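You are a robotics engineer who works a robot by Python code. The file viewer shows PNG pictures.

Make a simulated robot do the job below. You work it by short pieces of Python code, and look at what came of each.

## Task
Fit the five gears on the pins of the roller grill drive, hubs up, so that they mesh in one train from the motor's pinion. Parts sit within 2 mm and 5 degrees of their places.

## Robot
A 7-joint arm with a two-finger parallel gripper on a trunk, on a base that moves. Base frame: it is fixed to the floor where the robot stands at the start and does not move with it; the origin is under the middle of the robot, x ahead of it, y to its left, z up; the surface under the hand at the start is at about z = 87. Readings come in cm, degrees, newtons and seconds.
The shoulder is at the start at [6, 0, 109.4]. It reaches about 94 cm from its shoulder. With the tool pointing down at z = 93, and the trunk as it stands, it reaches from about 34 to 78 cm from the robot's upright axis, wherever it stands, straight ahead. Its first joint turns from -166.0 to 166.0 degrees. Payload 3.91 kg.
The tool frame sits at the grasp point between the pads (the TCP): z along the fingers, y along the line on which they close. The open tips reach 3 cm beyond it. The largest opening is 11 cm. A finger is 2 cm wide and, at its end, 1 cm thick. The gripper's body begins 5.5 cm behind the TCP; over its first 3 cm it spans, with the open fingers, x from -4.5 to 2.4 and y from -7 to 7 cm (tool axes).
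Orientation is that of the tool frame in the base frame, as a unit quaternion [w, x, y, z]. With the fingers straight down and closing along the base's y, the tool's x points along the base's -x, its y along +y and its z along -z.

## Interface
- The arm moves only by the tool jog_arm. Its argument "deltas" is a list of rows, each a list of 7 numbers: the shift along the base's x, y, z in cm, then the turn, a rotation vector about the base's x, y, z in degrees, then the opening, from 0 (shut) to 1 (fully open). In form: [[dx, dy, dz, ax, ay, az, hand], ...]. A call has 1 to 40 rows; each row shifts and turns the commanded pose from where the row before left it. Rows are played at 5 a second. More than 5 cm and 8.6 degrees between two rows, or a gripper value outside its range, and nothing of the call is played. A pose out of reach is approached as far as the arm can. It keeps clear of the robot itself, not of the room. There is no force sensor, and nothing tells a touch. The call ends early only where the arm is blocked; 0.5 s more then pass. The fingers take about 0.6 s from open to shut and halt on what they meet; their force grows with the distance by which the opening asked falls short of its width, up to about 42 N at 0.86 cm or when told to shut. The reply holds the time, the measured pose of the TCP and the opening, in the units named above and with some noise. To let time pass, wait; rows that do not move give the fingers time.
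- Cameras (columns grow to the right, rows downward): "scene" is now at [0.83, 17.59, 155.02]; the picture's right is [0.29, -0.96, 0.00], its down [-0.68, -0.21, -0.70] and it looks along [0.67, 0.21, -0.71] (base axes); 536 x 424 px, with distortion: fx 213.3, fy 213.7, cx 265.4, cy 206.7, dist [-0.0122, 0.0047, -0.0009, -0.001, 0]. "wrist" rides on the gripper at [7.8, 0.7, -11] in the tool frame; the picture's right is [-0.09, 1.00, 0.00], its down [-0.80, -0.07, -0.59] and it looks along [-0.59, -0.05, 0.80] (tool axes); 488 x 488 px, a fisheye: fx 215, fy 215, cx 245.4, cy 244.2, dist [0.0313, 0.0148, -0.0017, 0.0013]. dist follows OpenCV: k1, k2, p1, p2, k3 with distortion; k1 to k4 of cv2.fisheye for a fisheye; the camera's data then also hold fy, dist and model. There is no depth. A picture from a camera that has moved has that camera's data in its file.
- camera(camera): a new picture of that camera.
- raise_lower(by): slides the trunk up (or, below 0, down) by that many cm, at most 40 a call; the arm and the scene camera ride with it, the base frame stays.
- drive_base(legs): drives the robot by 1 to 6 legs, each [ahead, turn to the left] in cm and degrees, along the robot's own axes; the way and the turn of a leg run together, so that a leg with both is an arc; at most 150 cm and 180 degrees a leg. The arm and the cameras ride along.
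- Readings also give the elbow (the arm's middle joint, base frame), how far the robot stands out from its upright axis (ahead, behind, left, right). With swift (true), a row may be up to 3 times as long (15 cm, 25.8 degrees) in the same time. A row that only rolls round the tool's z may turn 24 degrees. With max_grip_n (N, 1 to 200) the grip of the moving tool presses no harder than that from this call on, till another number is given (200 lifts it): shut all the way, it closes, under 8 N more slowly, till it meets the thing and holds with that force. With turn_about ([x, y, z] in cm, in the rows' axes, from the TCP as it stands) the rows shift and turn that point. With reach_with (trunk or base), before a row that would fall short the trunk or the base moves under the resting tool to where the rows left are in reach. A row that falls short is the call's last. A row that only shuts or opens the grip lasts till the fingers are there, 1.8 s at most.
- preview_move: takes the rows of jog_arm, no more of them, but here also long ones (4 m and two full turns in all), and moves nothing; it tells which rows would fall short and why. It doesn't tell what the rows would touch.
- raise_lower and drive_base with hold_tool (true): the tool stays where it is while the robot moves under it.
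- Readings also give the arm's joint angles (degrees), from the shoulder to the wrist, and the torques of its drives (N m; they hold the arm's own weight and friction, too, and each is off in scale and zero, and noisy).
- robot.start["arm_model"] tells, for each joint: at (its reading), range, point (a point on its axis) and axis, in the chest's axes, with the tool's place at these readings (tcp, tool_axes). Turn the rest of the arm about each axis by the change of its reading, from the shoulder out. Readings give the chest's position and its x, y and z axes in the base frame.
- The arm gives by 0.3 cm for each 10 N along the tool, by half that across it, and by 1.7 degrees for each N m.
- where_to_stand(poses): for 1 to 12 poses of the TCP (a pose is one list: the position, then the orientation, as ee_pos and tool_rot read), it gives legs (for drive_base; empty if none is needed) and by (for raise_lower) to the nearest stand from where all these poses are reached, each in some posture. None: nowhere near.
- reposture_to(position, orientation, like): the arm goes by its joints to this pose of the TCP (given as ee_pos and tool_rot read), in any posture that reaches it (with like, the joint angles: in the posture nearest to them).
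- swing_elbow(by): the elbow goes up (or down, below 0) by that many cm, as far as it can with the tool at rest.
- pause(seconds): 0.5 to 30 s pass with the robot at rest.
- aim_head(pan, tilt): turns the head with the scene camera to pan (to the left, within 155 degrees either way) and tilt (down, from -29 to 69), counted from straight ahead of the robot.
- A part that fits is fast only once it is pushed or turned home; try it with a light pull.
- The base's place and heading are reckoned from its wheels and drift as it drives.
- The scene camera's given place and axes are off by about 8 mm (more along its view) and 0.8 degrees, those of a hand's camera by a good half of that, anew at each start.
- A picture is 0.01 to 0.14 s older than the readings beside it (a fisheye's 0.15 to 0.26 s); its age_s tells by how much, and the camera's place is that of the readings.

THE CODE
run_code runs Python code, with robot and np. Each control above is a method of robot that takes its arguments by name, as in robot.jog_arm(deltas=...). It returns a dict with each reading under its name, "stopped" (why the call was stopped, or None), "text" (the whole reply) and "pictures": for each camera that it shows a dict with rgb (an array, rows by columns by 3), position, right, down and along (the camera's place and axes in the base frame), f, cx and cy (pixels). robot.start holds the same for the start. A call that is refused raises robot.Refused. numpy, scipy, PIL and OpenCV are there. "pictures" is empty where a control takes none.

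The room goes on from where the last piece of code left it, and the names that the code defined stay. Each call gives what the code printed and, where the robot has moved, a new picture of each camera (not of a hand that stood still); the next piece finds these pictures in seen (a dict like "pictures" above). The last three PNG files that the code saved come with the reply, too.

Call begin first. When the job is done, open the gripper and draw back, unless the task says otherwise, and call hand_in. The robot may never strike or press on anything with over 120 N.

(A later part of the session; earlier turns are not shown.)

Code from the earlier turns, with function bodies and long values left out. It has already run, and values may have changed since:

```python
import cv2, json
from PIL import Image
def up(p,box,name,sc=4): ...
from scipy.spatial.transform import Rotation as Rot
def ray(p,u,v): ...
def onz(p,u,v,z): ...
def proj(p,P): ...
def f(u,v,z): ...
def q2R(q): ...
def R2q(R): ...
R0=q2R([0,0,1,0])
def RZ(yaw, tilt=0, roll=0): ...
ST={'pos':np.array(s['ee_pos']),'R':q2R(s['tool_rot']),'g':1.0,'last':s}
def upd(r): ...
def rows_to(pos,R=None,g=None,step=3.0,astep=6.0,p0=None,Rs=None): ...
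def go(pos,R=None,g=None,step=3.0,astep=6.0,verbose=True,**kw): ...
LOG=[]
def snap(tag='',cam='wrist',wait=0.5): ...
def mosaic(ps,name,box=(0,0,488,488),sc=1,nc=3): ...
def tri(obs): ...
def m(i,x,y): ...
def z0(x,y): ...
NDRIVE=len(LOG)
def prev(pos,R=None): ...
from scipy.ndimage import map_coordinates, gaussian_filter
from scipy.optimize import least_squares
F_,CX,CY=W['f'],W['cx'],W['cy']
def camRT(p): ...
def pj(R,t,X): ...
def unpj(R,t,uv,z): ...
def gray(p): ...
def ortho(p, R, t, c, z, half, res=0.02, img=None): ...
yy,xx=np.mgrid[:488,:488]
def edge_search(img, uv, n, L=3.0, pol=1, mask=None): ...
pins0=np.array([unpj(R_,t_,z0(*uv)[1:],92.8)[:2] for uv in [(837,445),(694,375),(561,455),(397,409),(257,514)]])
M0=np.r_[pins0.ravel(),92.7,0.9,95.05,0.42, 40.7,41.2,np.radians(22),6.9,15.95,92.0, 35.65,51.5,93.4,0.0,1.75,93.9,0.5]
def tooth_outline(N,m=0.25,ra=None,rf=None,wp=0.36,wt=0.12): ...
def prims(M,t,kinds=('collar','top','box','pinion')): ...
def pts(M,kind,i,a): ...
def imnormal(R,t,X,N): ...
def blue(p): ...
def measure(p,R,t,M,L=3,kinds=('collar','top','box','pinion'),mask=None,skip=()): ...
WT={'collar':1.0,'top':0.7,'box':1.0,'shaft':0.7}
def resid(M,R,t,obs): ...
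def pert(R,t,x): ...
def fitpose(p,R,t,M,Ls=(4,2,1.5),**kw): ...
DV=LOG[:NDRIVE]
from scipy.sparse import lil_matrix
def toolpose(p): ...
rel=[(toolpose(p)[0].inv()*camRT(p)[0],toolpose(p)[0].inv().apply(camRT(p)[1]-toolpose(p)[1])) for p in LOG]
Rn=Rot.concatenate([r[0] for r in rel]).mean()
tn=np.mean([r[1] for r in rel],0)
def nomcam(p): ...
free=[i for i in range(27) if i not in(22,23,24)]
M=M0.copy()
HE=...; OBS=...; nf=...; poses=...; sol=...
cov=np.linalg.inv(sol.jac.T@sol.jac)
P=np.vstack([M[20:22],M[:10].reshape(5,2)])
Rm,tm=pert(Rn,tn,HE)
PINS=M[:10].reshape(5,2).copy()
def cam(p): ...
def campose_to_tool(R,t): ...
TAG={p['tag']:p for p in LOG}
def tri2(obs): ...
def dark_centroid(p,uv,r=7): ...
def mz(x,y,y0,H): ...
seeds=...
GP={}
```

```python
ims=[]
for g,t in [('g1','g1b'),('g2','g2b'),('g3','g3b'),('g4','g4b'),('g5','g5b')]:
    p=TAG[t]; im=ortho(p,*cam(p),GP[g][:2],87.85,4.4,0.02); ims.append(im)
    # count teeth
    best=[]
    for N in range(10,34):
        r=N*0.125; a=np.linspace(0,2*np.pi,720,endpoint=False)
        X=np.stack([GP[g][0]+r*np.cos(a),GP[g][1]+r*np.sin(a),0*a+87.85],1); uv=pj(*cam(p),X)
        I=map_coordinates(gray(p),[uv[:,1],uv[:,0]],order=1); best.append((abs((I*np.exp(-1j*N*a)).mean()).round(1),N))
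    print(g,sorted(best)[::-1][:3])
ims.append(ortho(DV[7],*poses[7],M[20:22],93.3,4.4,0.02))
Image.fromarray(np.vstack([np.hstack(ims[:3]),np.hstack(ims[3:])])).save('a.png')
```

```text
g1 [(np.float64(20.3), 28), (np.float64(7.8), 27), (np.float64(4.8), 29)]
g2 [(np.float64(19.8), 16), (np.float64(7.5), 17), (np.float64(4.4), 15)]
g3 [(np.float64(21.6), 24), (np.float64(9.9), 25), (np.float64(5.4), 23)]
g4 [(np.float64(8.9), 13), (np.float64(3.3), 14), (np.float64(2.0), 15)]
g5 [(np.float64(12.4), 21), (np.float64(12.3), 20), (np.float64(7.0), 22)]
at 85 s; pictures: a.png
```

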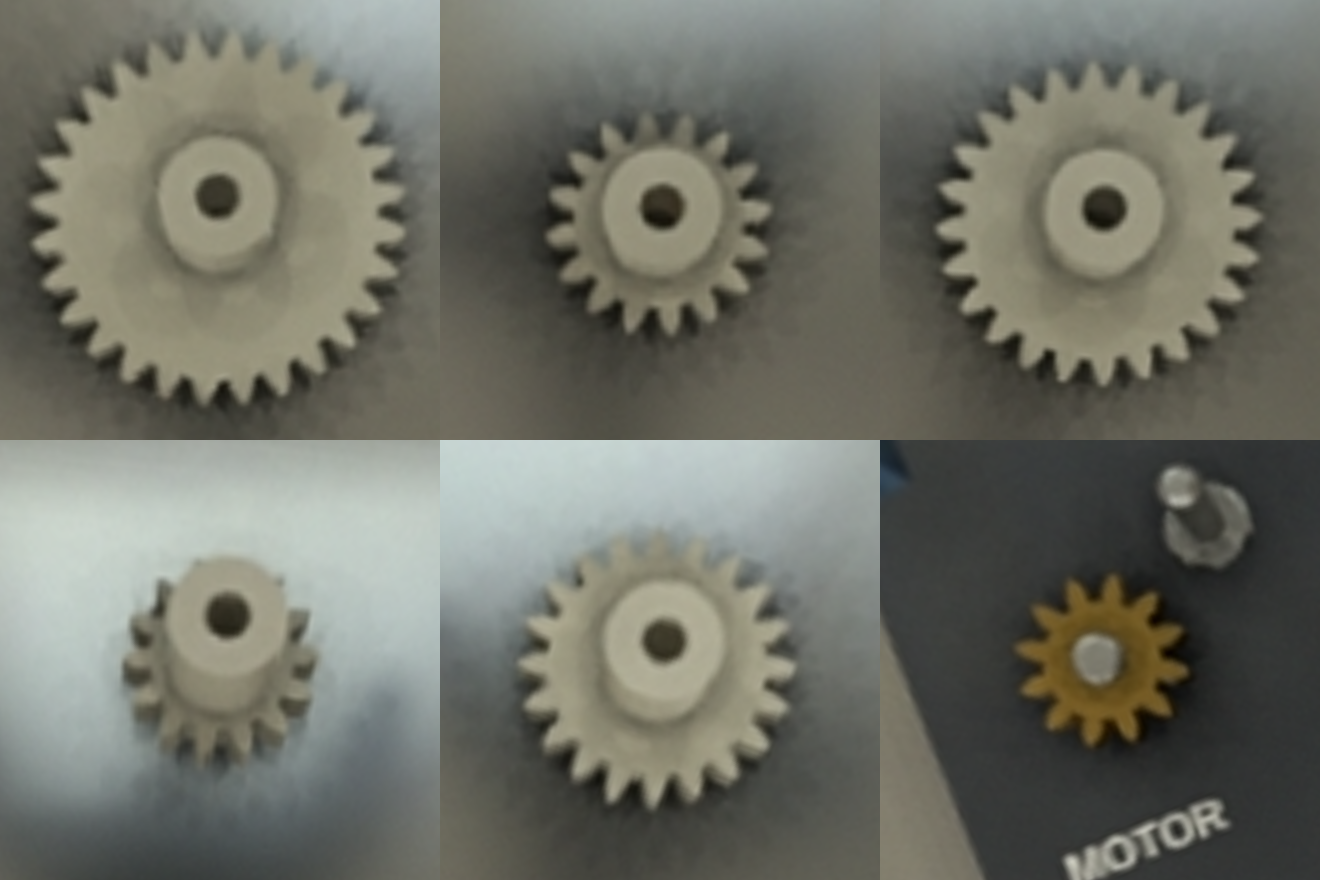

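```python
for X in [(1,-5.5,3),(-1,-5.5,3),(1,5.5,3),(-1,5.5,3)]:
    print(X,pj(Rm,tm,np.array(X,float)).round(1))
def draw(p,curves,box,name,sc=6,dots=None):
    x0,y0,x1,y1=[int(b) for b in box]; x0=max(x0,0);y0=max(y0,0)
    im=cv2.resize(p['rgb'][y0:y1,x0:x1],None,fx=sc,fy=sc,interpolation=cv2.INTER_CUBIC).copy()
    for uv,col in curves:
        for q in (np.asarray(uv)-[x0,y0]+0.5)*sc-0.5: cv2.circle(im,(int(round(q[0])),int(round(q[1]))),1,col,-1)
    if name: Image.fromarray(im).save(name)
    return im
def seg(a,b,n=20): return np.linspace(np.array(a,float),np.array(b,float),n)
cur=[]
for y in(-5.5,5.5):
    cur+=[(pj(Rm,tm,np.vstack([seg((1,y,3),(-1,y,3)),seg((1,y,3),(1,y,-1)),seg((-1,y,3),(-1,y,-1)),seg((1,y,3),(1,y+np.sign(y),3),6)])),(255,0,0))]
draw(TAG['g4b'],cur,(125,185,375,295),'a.png',6)
NT={'g1':28,'g2':16,'g3':24,'g4':14,'g5':20}
def tooth_r(N,ph_frac,tp=(0.17,0.05,0.21)):
    pass
def gear_outline(N,phase,k=3):
    # flank points (2D), outward normals; tooth centred at 'phase'
    rp=N*0.125; out=[];nn=[]
    prof=[(-0.13,0.205),(0.0,0.175),(0.12,0.115)]
    for j in range(N):
        a=phase+2*np.pi*j/N; e=np.array([np.cos(a),np.sin(a)]); f=np.array([-e[1],e[0]])
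        for sg in(1,-1):
            for (dr,hw),sl in zip(prof,(0.15,0.36,0.55)):
                out.append((rp+dr)*e+sg*hw*f); n=sg*f+sl*e; nn.append(n/np.linalg.norm(n))
    return np.array(out),np.array(nn)
def phase_fft(p,R,t,c,z,N,rs=(-0.1,0,0.1),valid=None,img=None):
    a=np.linspace(0,2*np.pi,N*24,endpoint=False); acc=0
    for dr in rs:
        r=N*0.125+dr; X=np.stack([c[0]+r*np.cos(a),c[1]+r*np.sin(a),0*a+z],1); uv=pj(R,t,X)
        I=map_coordinates(gray(p) if img is None else img,[uv[:,1],uv[:,0]],order=1)
        I=I-np.convolve(np.r_[I[-12:],I,I[:11]],np.ones(24)/24,'valid')
        w=1 if valid is None else valid(a)
        acc+=(w*I*np.exp(1j*N*a)).mean()
    return np.angle(acc)/N,abs(acc)
def circ(c,z,r,n=24,a=None):
    a=np.linspace(0,2*np.pi,n,endpoint=False) if a is None else a
    N=np.stack([np.cos(a),np.sin(a),0*a],1); return np.r_[c[:2],z]+r*N,N
# single-view fit: teeth (centre,z,phase) + hub circle + bore
def fit_gear_table(p,N,c0,zf=87.7,show=None):
    R,t=cam(p); c=np.array(c0[:2],float)
    best=max(((phase_fft(p,R,t,c+[dx,dy],zf,N)[::-1],dx,dy) for dx in np.arange(-.3,.31,.05) for dy in np.arange(-.3,.31,.05)))
    x=np.r_[c+best[1:],zf,best[0][1],0.0]
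    for L in(1.5,1.2,1.0):
        def mod(x):
            o,n=gear_outline(N,x[3]); o=o+x[4]*n
            return np.c_[o+x[:2],np.full(len(o),x[2])],np.c_[n,0*o[:,0]]
        X,Nn=mod(x); uv,n=imnormal(R,t,X,Nn); m,g,ok=edge_search(gray(p),uv,n,L,1); ok&=g>8
        sol=least_squares(lambda y:np.r_[((pj(R,t,mod(y)[0])-m)*n).sum(1)[ok],(y[2]-zf)/0.1*0.3],x,loss='soft_l1',f_scale=0.3); x=sol.x
    return x,ok.sum(),np.median(np.abs(sol.fun)),pj(R,t,mod(x)[0])
ims=[]
for g in NT:
    for sfx in 'ab':
        p=TAG[g+sfx]; x,n,e,uv=fit_gear_table(p,NT[g],GP[g]); R,t=cam(p)
        bore=dark_centroid(p,pj(R,t,GP[g])); d=unpj(R,t,bore,0)-t; s_=((x[:2]-t[:2])@d[:2])/(d[:2]@d[:2])
        print(g+sfx,x.round(3),np.degrees(x[3]).round(1),n,e.round(2),'hub top z',(t+s_*d).round(2))
        c=uv.mean(0)
        if sfx=='b': ims.append(draw(p,[(uv,(255,0,0))],(int(c[0])-45,int(c[1])-45,int(c[0])+45,int(c[1])+45),None,5))
ims.append(ims[0]*0)
Image.fromarray(np.vstack([np.hstack(ims[:3]),np.hstack(ims[3:])])).save('b.png')
```

```text
(1, -5.5, 3) [172.1 212.5]
(-1, -5.5, 3) [178.8 234.4]
(1, 5.5, 3) [320.5 200.1]
(-1, 5.5, 3) [318.2 223.5]
g1a [ 6.7723e+01  2.7643e+01  8.7742e+01 -8.0000e-02  2.0000e-02] -4.6 145 0.11 hub top z [67.72 27.65 89.14]
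g1b [ 6.7615e+01  2.7692e+01  8.7677e+01 -8.1000e-02  3.3000e-02] -4.6 163 0.11 hub top z [67.62 27.69 89.12]
g2a [6.4695e+01 1.1989e+01 8.7719e+01 2.1500e-01 7.0000e-03] 12.3 49 0.17 hub top z [64.69 11.82 89.29]
g2b [6.4770e+01 1.1915e+01 8.7734e+01 1.2500e-01 2.1000e-02] 7.2 96 0.11 hub top z [64.77 11.92 89.18]
g3a [6.7808e+01 1.5490e+00 8.7717e+01 3.8000e-02 2.3000e-02] 2.2 93 0.12 hub top z [67.81  1.55 89.1 ]
g3b [6.7840e+01 1.5800e+00 8.7668e+01 3.8000e-02 2.8000e-02] 2.2 144 0.1 hub top z [67.84  1.58 89.11]
g4a [8.0175e+01 2.3400e+00 8.7700e+01 1.9000e-02 1.6000e-02] 1.1 28 0.22 hub top z [80.17  2.3  89.7 ]
g4b [8.0488e+01 2.1560e+00 8.7738e+01 2.0500e-01 2.3000e-02] 11.7 34 0.17 hub top z [80.5   2.24 89.21]
g5a [ 7.4677e+01 -1.7058e+01  8.7745e+01 -2.0000e-02  1.1000e-02] -1.1 78 0.13 hub top z [ 74.68 -17.05  89.11]
g5b [ 7.4571e+01 -1.6903e+01  8.7786e+01 -1.7000e-02  1.8000e-02] -1.0 93 0.15 hub top z [ 74.57 -16.89  89.19]
at 85 s; pictures: a.png, b.png
```

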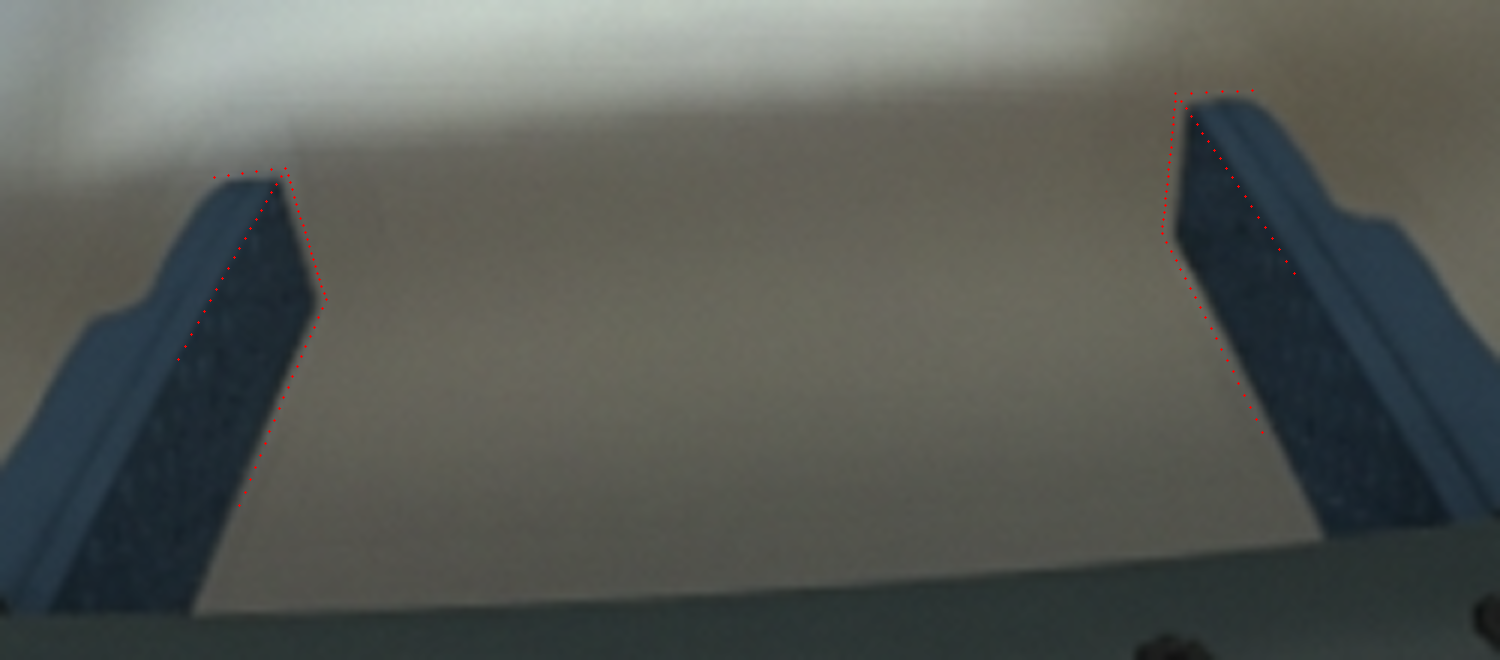

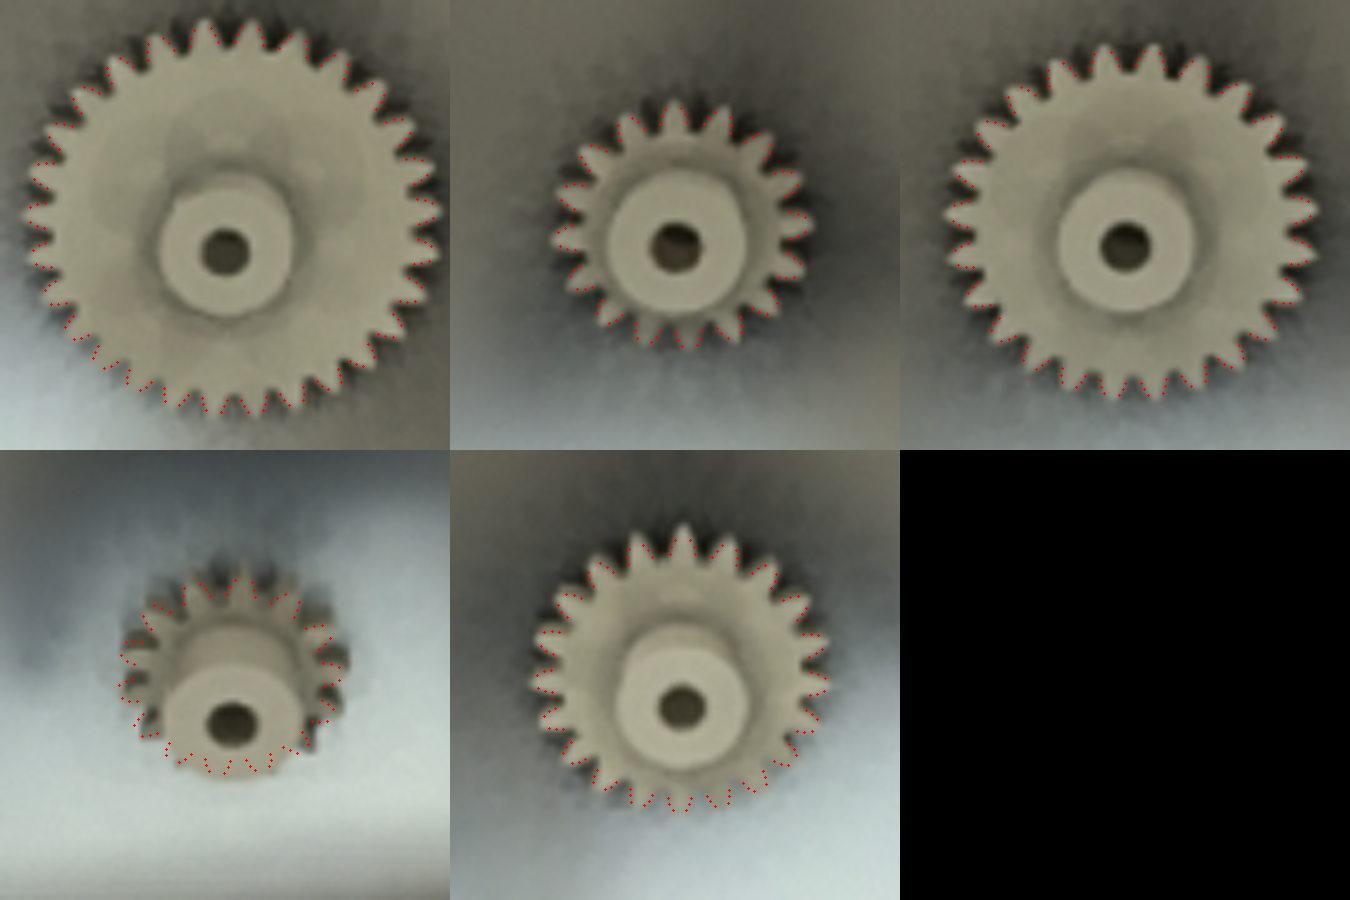

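```python
RH=R0*Rm; tH=R0.apply(tm)     # camera in the hand frame (z up, origin TCP)
# fingertip depth from the picture
tips=np.array([[171.3,214.5],[177.3,234.5],[322.7,201.8],[320.6,223.3]])
sol=least_squares(lambda x:(pj(Rm,tm,np.array([(1+x[0],-5.5+x[1],x[2]),(-1+x[0],-5.5+x[1],x[2]),(1+x[0],5.5+x[1],x[2]),(-1+x[0],5.5+x[1],x[2])]))-tips).ravel(),[0,0,3])
print('finger offset',sol.x.round(2),sol.fun.round(1))
def fmask(p,dil=2):
    im=cv2.GaussianBlur(p['rgb'].astype(np.float32),(0,0),0.8)
    b=((im[...,2]-im[...,0])/(im[...,2]+im[...,0]+10)>0.15).astype(np.uint8)
    b[:185]=0
    b=cv2.morphologyEx(b,cv2.MORPH_OPEN,np.ones((2,2),np.uint8))
    cv2.fillPoly(b,[np.array([[0,488],[0,300],[88,290],[105,285],[162,284],[338,272],[406,268],[488,300],[488,488]])],1)
    b=cv2.dilate(b,cv2.getStructuringElement(cv2.MORPH_ELLIPSE,(2*dil+1,2*dil+1)))
    b[np.hypot(xx-CX,yy-CY)>238]=1
    return b
yy,xx=np.mgrid[:488,:488]
go([68,0,97],RZ(0),g=0.5)
go([64.77+4,11.92+0.7,94],RZ(10)); snap('g2c',wait=0.6)
go([64.77,11.92,93.2],RZ(10)); p=snap('g2d',wait=0.6)
up(p,(170,140,330,280),'a.png',7)
```

```text
finger offset [0.12 0.05 2.65] [-0.3 -1.2  0.7  1.2 -0.  -1.1 -0.4  1.2]
at [68.04, 0.0, 96.97] err [ 0.04  0.   -0.03] [ 0.   -0.11 -0.23] w 5.52 t 86.7
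at [68.63, 12.59, 93.97] err [-0.14 -0.03 -0.03] [-0.13  0.22 -0.24] w 5.52 t 88.1
at [64.68, 11.88, 92.93] err [-0.09 -0.04 -0.27] [0.   0.   0.21] w 5.52 t 89.5
at 90 s; pictures: scene, wrist, a.png
```

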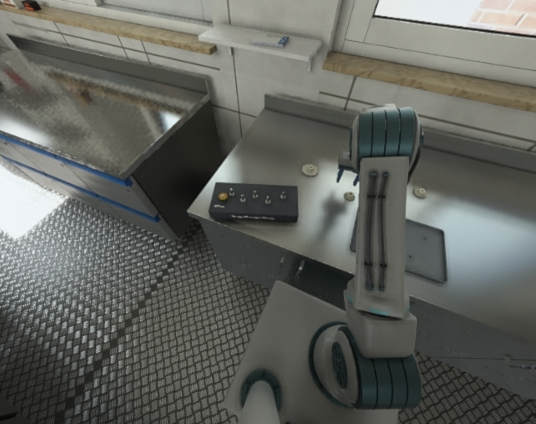

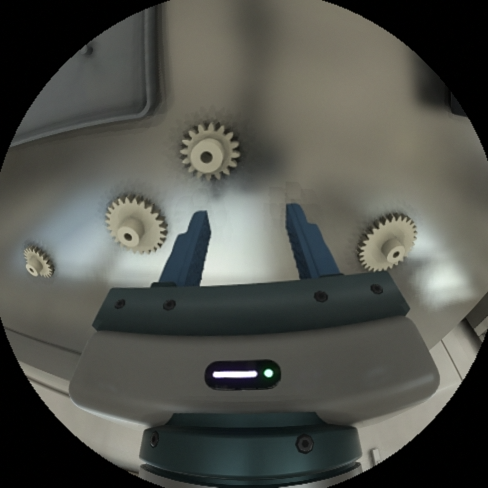

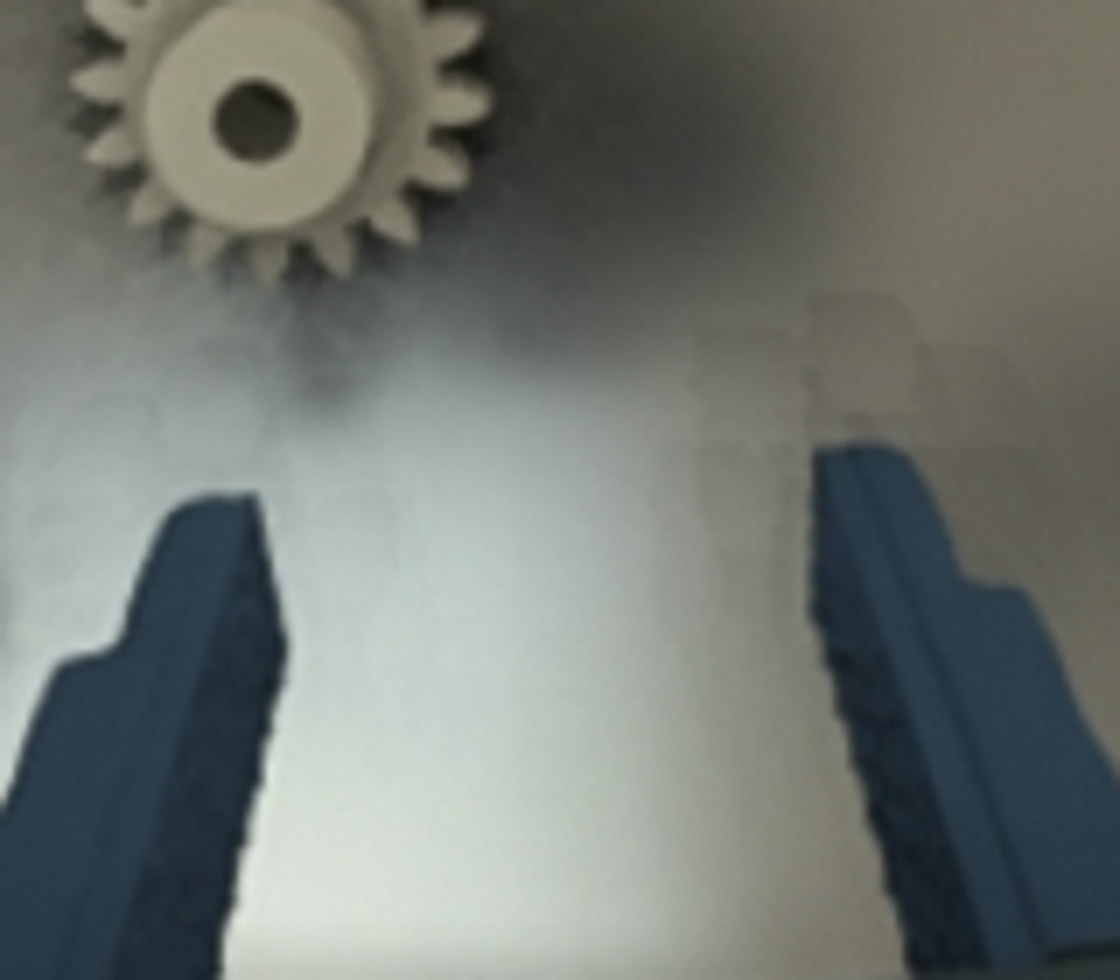

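```python
TAG={p['tag']:p for p in LOG}
for t in ['g5b','g2c','g2d']:
    p=TAG[t]; R,tt=cam(p); print(t,p['rd0']['time_s'],{g:pj(R,tt,GP[g]).round(0) for g in GP})
p=TAG['g2d']; R,t=cam(p)
for uv in [(206.5,157),(128,237),(396,254),(31,269)]:
    print(unpj(R,t,dark_centroid(p,uv,5),89.15).round(2))
mosaic([TAG['g2c'],TAG['g2d']],'a.png',(0,0,488,330),1.5,2)
print(ST['last']['text'])
```

```text
g5b 84.9 {'g1': array([559.,  74.]), 'g2': array([494.,  39.]), 'g3': array([425.,  67.]), 'g4': array([432., 192.]), 'g5': array([245., 183.])}
g2c 88.8 {'g1': array([405., 214.]), 'g2': array([242., 159.]), 'g3': array([120., 192.]), 'g4': array([152., 294.]), 'g5': array([ 22., 244.])}
g2d 90.1 {'g1': array([397., 255.]), 'g2': array([245., 213.]), 'g3': array([129., 236.]), 'g4': array([159., 319.]), 'g5': array([ 32., 270.])}
[60.45  8.87 89.15]
[67.78  1.49 89.15]
[67.69 27.77 89.15]
[ 74.75 -17.13  89.15]
time_s: 90.1
ee_pos: [64.75, 11.98, 92.98]
tool_rot: [-0.001, -0.089, 0.996, 0.0]
gripper_width: 5.52
joint angles: [-25.8, 49.2, -22.9, 81.9, 21.6, 53.3, -13.1]
joint torques: [-0.13, -24.83, -1.82, -6.27, 0.01, 0.05, 0.01]
elbow: [34.96, 12.23, 131.86]
trunk travel left (down, up): [-53.9, 7.1]
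robot x, y, heading: [-0.27, -0.18, -0.1]
stands out: [69.5, 25.0, 27.1, 25.8]
chest position: [0.1, 0.08, 109.32]
chest axes: [[1.0, 0.0, -0.0001], [0.0, 1.0, -0.0001], [0.0001, 0.0001, 1.0]]
head pan, tilt: [25.0, 55.0]
at 90 s; pictures: a.png
```

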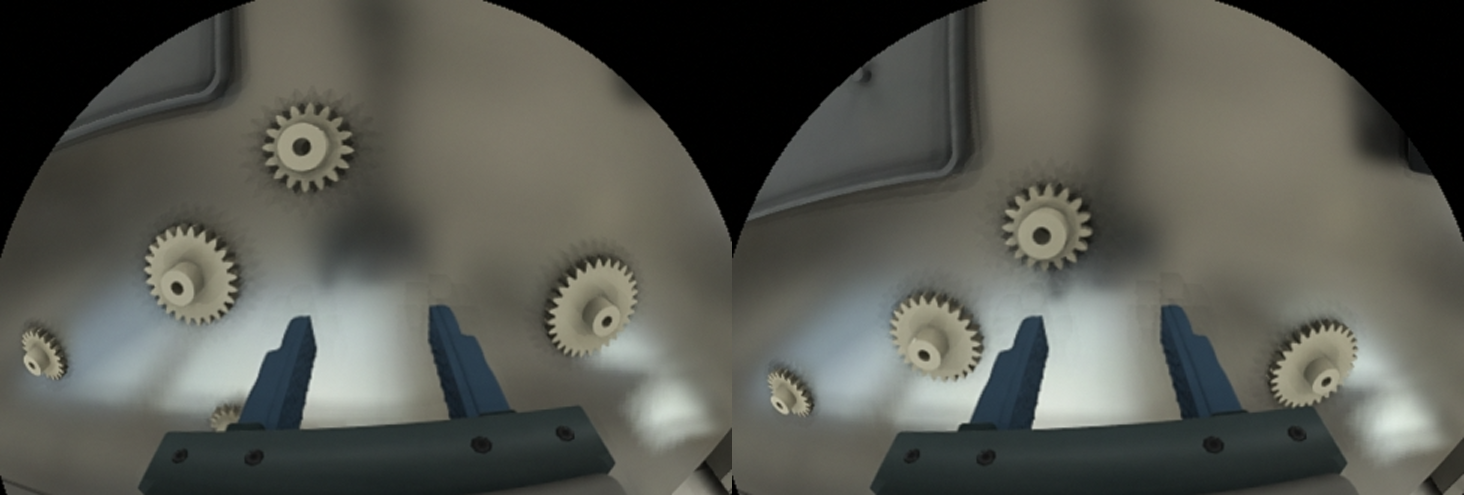

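```python
HH=1.43
def fit_gear(p,R,t,N,c0,zf,zsig=0.1,srch=0.3,mask=None,usebore=True,tilt=False,ph0=None,excl=None):
    """gear with axis ~ +z in the frame of (R,t). x=[cx,cy,zface,phase,flank offset,tiltx,tilty,bore r]"""
    mask=fmask(p) if mask is None else mask
    c=np.array(c0[:2],float)
    def vis(X,c,zf):
        # not behind the hub, not masked
        uv=pj(R,t,X); ui=np.clip(np.round(uv).astype(int),0,487); ok=mask[ui[:,1],ui[:,0]]==0
        for h in np.linspace(0,HH,6):
            Y=X+(t-X)*(h/(t[2]-X[:,2]))[:,None]; ok&=np.linalg.norm(Y[:,:2]-c,axis=1)>1.1+0.15
        if excl is not None: ok&=~excl(X)
        return ok
    if ph0 is None:
        a=np.linspace(0,2*np.pi,N*24,endpoint=False); v=vis(circ(c,zf,N*0.125,a=a)[0],c,zf).astype(float)
        ds=np.arange(-srch,srch+.01,.05)
        best=max(((phase_fft(p,R,t,c+[dx,dy],zf,N,valid=lambda a:v)[::-1],dx,dy) for dx in ds for dy in ds))
        x=np.r_[c+best[1:],zf,best[0][1],0.022,0,0,0.41]
    else: x=np.r_[c,zf,ph0,0.022,0,0,0.41]
    def mod(x):
        o,n=gear_outline(N,x[3]); o=o+x[4]*n; Q=Rot.from_rotvec([x[5],x[6],0])
        B,Bn=circ((0,0),HH,x[7],16)
        return Q.apply(np.vstack([np.c_[o,0*o[:,0]],B]))+x[:3],Q.apply(np.vstack([np.c_[n,0*o[:,0]],-Bn]))
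    for L in(2.0,1.3,1.0):
        X,Nn=mod(x); uv,n=imnormal(R,t,X,Nn); m,g,ok=edge_search(gray(p),uv,n,L,1,mask); ok&=g>8
        ok[:-16]&=vis(X[:-16],x[:2],x[2]); 
        if not usebore: ok[-16:]=False
        w=np.r_[np.ones(len(X)-16),np.full(16,2.0)]
        ts=0.03 if tilt else 1e-4
        sol=least_squares(lambda y:np.r_[(w*((pj(R,t,mod(y)[0])-m)*n).sum(1))[ok],(y[2]-zf)/zsig*0.3,(y[4]-0.022)/0.02*0.3,y[5:7]/ts*0.3,(y[7]-.41)/.05*.3],x,loss='soft_l1',f_scale=0.3,x_scale=[.1,.1,.1,.02,.02,ts,ts,.05]); x=sol.x
    return dict(x=x,n=int(ok.sum()),e=float(np.median(np.abs(sol.fun))),uv=pj(R,t,mod(x)[0]),ok=ok)
def gstr(f): 
    x=f['x']; return 'c %.3f %.3f z %.3f ph %.2f off %.3f tilt %.2f %.2f rb %.3f n %d e %.2f'%(x[0],x[1],x[2],np.degrees(x[3]),x[4],np.degrees(x[5]),np.degrees(x[6]),x[7],f['n'],f['e'])
def gdraw(p,f,name='a.png',half=60,sc=7):
    c=f['uv'].mean(0)
    return draw(p,[(f['uv'][f['ok']],(255,0,0)),(f['uv'][~f['ok']],(0,0,255))],(c[0]-half,c[1]-half,c[0]+half,c[1]+half),name,sc)
def yaw_of(Rt): 
    v=(Rt*R0.inv()).apply([1,0,0]); return np.degrees(np.arctan2(v[1],v[0]))
def locate(p,g,guess):
    R,t=cam(p); b=dark_centroid(p,pj(R,t,np.r_[guess[:2],89.14]),8); c=unpj(R,t,b,89.14)
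    f=fit_gear(p,R,t,NT[g],c,87.71,srch=0.2); Rt,tt=campose_to_tool(R,t)
    rel=(Rt*R0.inv()).inv().apply(f['x'][:3]-tt)
    print(g,gstr(f),'| in hand frame',rel.round(2))
    return f,rel
for t in ['g2c','g2d']: f,rel=locate(TAG[t],'g2',(60.45,8.87))
GP['g2']=np.r_[f['x'][:2],89.14]
go([*GP['g2'][:2],93.2],RZ(8)); p=snap('g2e',wait=0.6)
f,rel=locate(p,'g2',GP['g2']); gdraw(p,f);
```

```text
g2 c 60.508 8.830 z 87.776 ph -1.58 off 0.013 tilt 0.00 -0.00 rb 0.414 n 112 e 0.07 | in hand frame [-8.65 -2.27 -6.21]
g2 c 60.592 8.869 z 87.741 ph -1.44 off 0.015 tilt -0.00 0.00 rb 0.412 n 109 e 0.10 | in hand frame [-4.59 -2.34 -5.2 ]
at [60.62, 8.83, 93.08] err [ 0.03 -0.04 -0.12] [0.11 0.01 0.14] w 5.52 t 91.0
g2 c 60.667 8.833 z 87.662 ph -1.46 off 0.006 tilt -0.00 -0.00 rb 0.403 n 74 e 0.11 | in hand frame [ 0.11 -0.   -5.32]
at 92 s; pictures: scene, wrist, a.png
```

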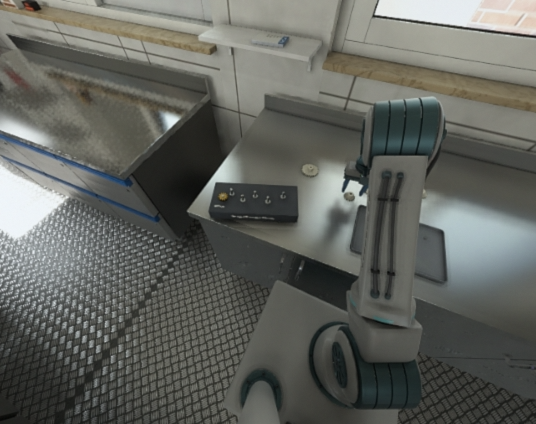

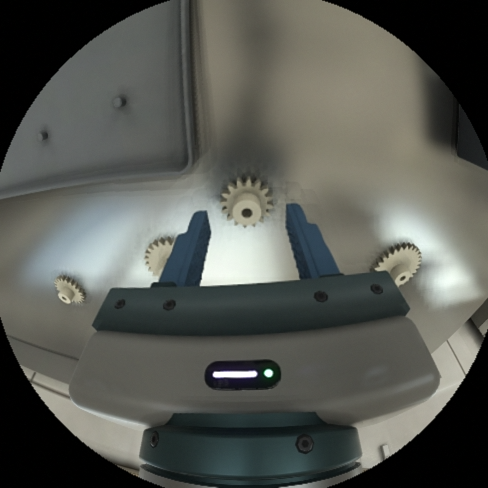

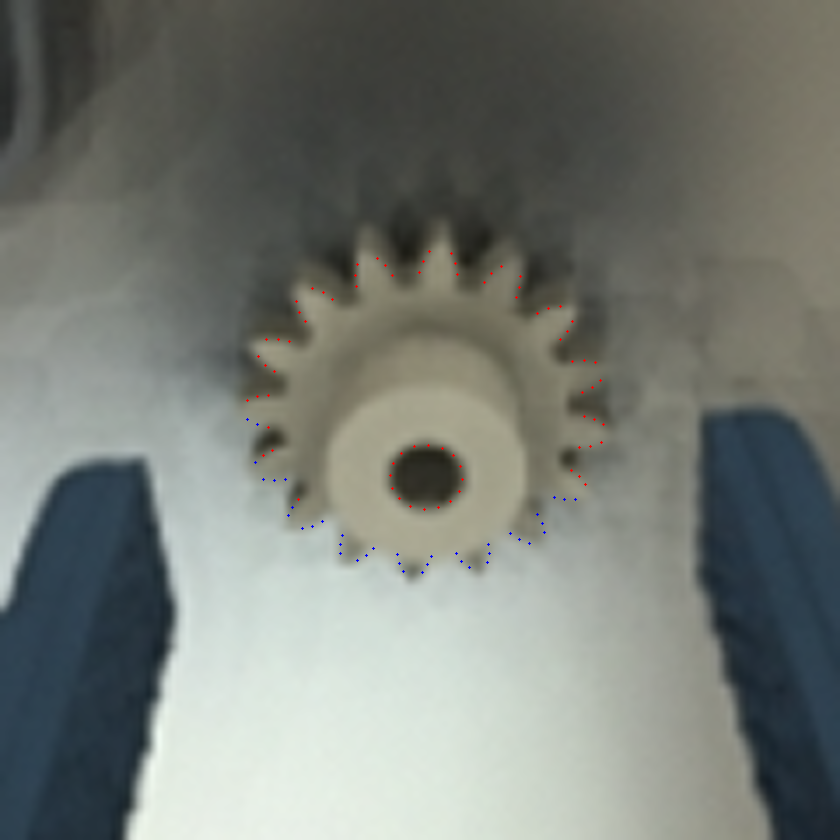

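```python
def hand2w(v): return (ST['R']*R0.inv()).apply(v)
go(ST['pos']+hand2w([rel[0],rel[1],rel[2]+3.1]),g=0.36,step=0.6); p=snap('g2f',wait=0.6)
f,rel=locate(p,'g2',f['x']); gdraw(p,f);
```

```text
at [60.59, 8.83, 90.79] err [-0.11 -0.05 -0.19] [-0.01  0.11  0.14] w 3.95 t 92.8
g2 c 60.383 8.710 z 87.755 ph -6.91 off 0.027 tilt -0.00 0.00 rb 0.402 n 42 e 0.26 | in hand frame [-0.21 -0.07 -3.04]
at 93 s; pictures: scene, wrist, a.png
```

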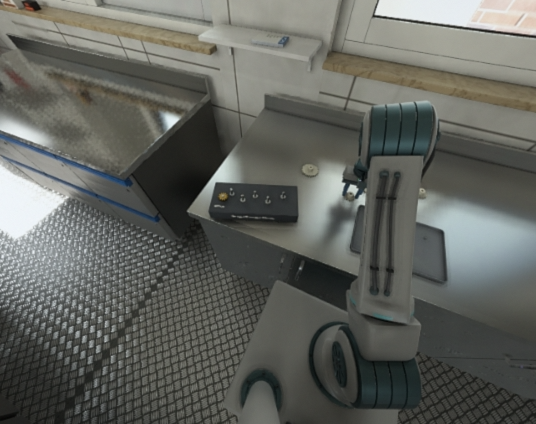

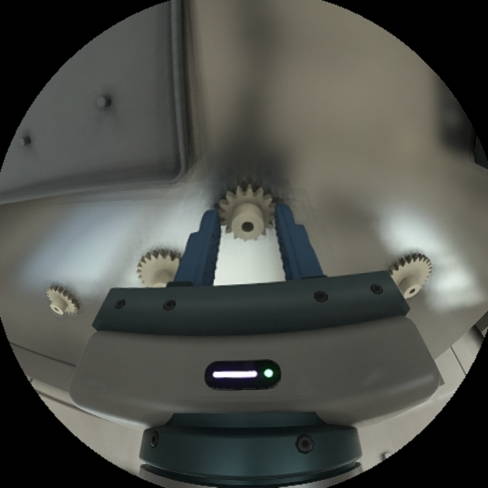

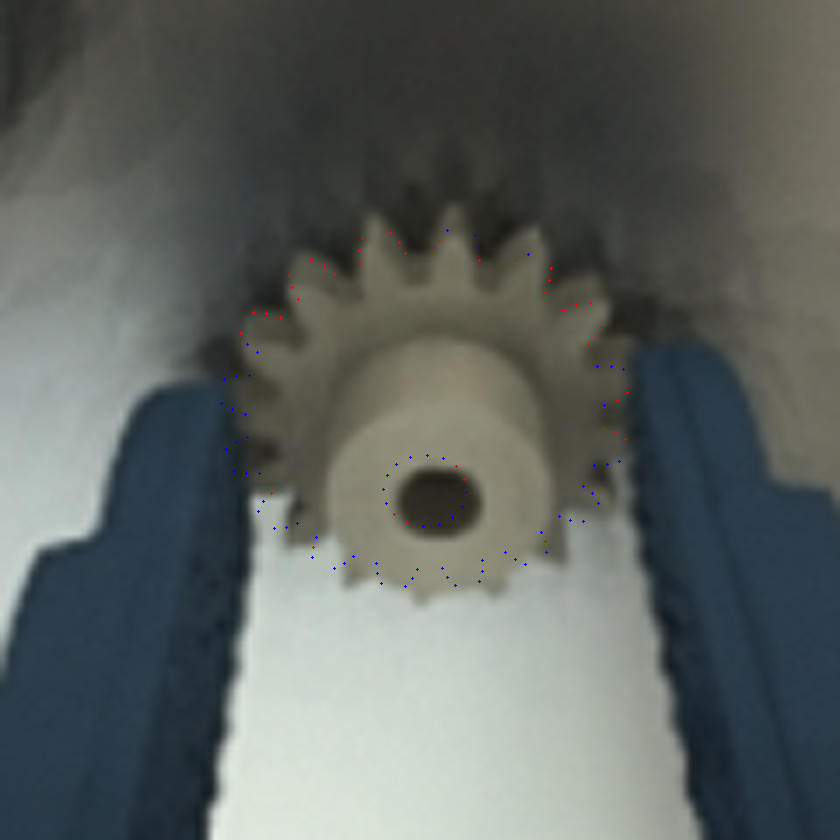

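```python
def fit_gear2(p,R,t,N,guess,zf,zsig=0.1,rb=9,**kw):
    b=dark_centroid(p,pj(R,t,np.r_[guess[:2],zf+HH]),rb); best=None
    for dz in(0,-0.12,0.12):
        c=unpj(R,t,b,zf+dz+HH)
        f=fit_gear(p,R,t,N,c,zf+dz,zsig=zsig,srch=0.0,**kw) 
        f=fit_gear(p,R,t,N,unpj(R,t,b,zf+HH),zf,zsig=zsig,ph0=f['x'][3],**kw)
        sc=f['n']/(f['e']+0.1)
        if best is None or sc>best[0]: best=(sc,f)
    return best[1]
def locate(p,g,guess,zsig=0.1):
    R,t=cam(p); f=fit_gear2(p,R,t,NT[g],guess,87.71,zsig); Rt,tt=campose_to_tool(R,t)
    rel=(Rt*R0.inv()).inv().apply(f['x'][:3]-tt)
    print(g,gstr(f),'| in hand frame',rel.round(2))
    return f,rel
f,rel=locate(p,'g2',(60.62,8.85)); gdraw(p,f,'b.png')
if np.hypot(*rel[:2])<0.2:
    r=robot.jog_arm(deltas=[[0,0,0,0,0,0,0.0]],max_grip_n=28); upd(r); ST['g']=0.0; print(r['gripper_width'])
    p=snap('g2g',wait=0.8); print(p['rd0']['gripper_width'],p['rd0']['ee_pos'])
    f=fit_gear2(p,RH,tH,16,(0,0),rel[2]); print(gstr(f)); gdraw(p,f)
```

```text
g2 c 60.527 8.851 z 87.744 ph -1.58 off 0.001 tilt -0.00 -0.00 rb 0.409 n 58 e 0.12 | in hand frame [-0.04  0.05 -3.05]
2.06
2.05 [60.63, 8.85, 90.77]
c -0.031 0.024 z -3.074 ph -9.47 off 0.011 tilt -0.00 -0.00 rb 0.408 n 39 e 0.18
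at 95 s; pictures: scene, wrist, b.png, a.png
```

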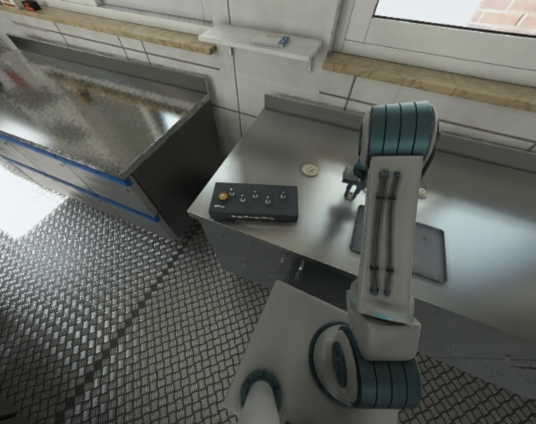

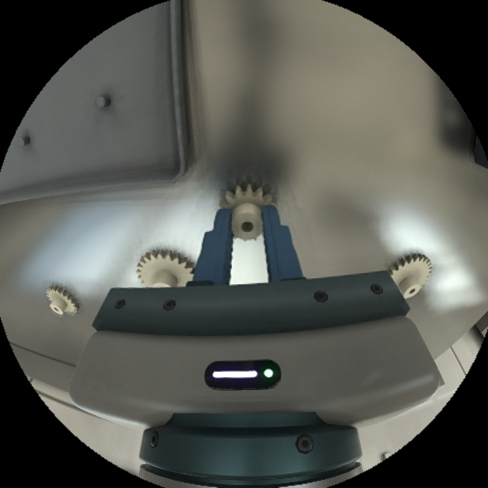

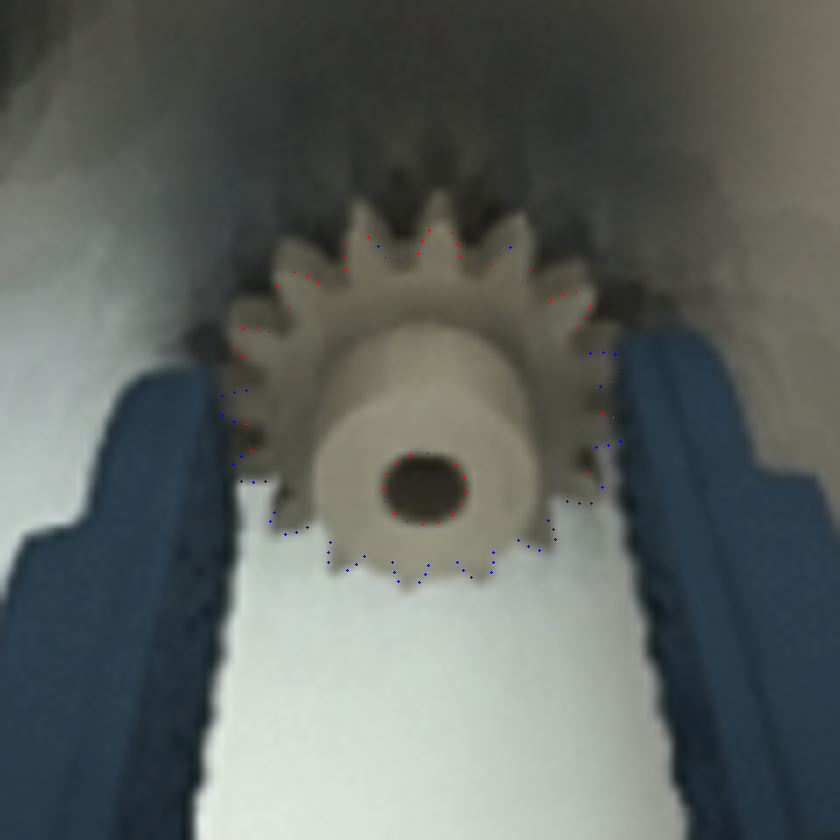

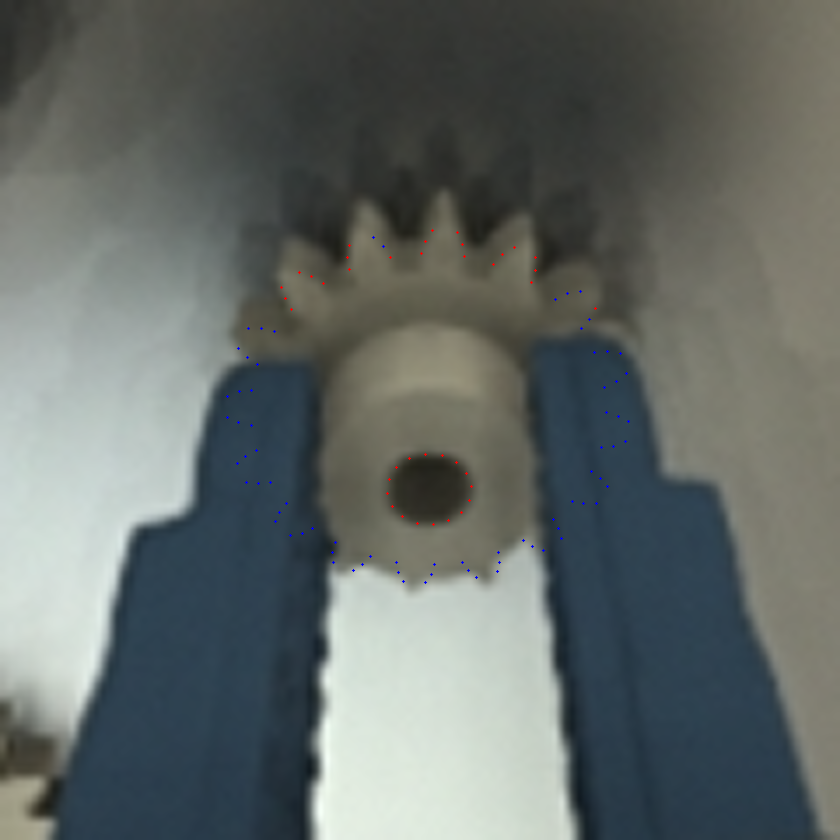

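```python
HG=f['x'].copy()
go(ST['pos']+[0,0,1.5],step=0.5)
go([*ST['pos'][:2],103])
go([*PINS[0],103],RZ(-33))
go([*PINS[0],101.0],RZ(-33)); p=snap('h1a',wait=0.8)
def yellow(p):
    if 'yel' not in p: 
        im=p['rgb'].astype(float); p['yel']=gaussian_filter(im[...,0],0.5)
    return p['yel']
def fit_pinion(p,R,t,x0=None,free_z=False,mask=None,excl=None):
    q=dict(p); q['gray']=yellow(p); c=M[20:22]; zf=93.25
    mask=fmask(p) if mask is None else mask
    ph=phase_fft(q,R,t,c,zf,12)[0]; x=np.r_[c,zf,ph,0.0]
    def mod(x):
        o,n=gear_outline(12,x[3]); o=o+x[4]*n
        return np.c_[o+x[:2],np.full(len(o),x[2])],np.c_[n,0*o[:,0]]
    for L in(1.5,1.2,1.0):
        X,Nn=mod(x); uv,n=imnormal(R,t,X,Nn); m,g,ok=edge_search(q['gray'],uv,n,L,1,mask); ok&=g>8
        if excl is not None: ok&=~excl(X)
        sol=least_squares(lambda y:np.r_[((pj(R,t,mod(y)[0])-m)*n).sum(1)[ok],(y[2]-zf)/0.01*0.3],x,loss='soft_l1',f_scale=0.3); x=sol.x
    return dict(x=np.r_[x,0,0,0],n=int(ok.sum()),e=float(np.median(np.abs(sol.fun))),uv=pj(R,t,mod(x)[0]),ok=ok)
for k in [0,3,6,7,8,10,14,18]: print(gstr(fit_pinion(DV[k],*poses[k])))
f=fit_gear2(p,RH,tH,16,HG,HG[2]); print('held',gstr(f)); gdraw(p,f,'b.png')
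up(p,(120,40,380,290),'a.png',4)
```

```text
at [60.77, 8.84, 92.34] err [ 0.07 -0.04 -0.14] [-0.01  0.11  0.14] w 2.05 t 96.3
at [60.54, 9.1, 102.93] err [-0.16  0.22 -0.07] [-0.01  0.11  0.14] w 2.05 t 97.6
at [38.73, 49.59, 103.29] err [-0.01  0.17  0.29] [-0.19  0.18 -0.13] w 2.05 t 101.2
at [38.7, 49.52, 101.13] err [-0.04  0.1   0.13] [-0.19  0.17 -0.1 ] w 2.05 t 101.9
c 35.774 51.354 z 93.250 ph -8.43 off 0.009 tilt 0.00 0.00 rb 0.000 n 72 e 0.09
c 35.775 51.337 z 93.250 ph -8.29 off 0.005 tilt 0.00 0.00 rb 0.000 n 72 e 0.10
c 35.781 51.351 z 93.250 ph -8.28 off 0.003 tilt 0.00 0.00 rb 0.000 n 72 e 0.07
c 35.776 51.351 z 93.250 ph -8.24 off -0.002 tilt 0.00 0.00 rb 0.000 n 72 e 0.08
c 35.776 51.342 z 93.250 ph -8.26 off 0.001 tilt 0.00 0.00 rb 0.000 n 72 e 0.07
c 35.767 51.346 z 93.251 ph -8.33 off 0.003 tilt 0.00 0.00 rb 0.000 n 72 e 0.07
c 35.772 51.349 z 93.250 ph -8.32 off -0.000 tilt 0.00 0.00 rb 0.000 n 72 e 0.07
c 35.784 51.351 z 93.250 ph -8.27 off 0.002 tilt 0.00 0.00 rb 0.000 n 72 e 0.08
held c -0.054 0.028 z -3.041 ph -8.90 off 0.007 tilt -0.00 0.00 rb 0.408 n 34 e 0.16
at 103 s; pictures: scene, wrist, b.png, a.png
```

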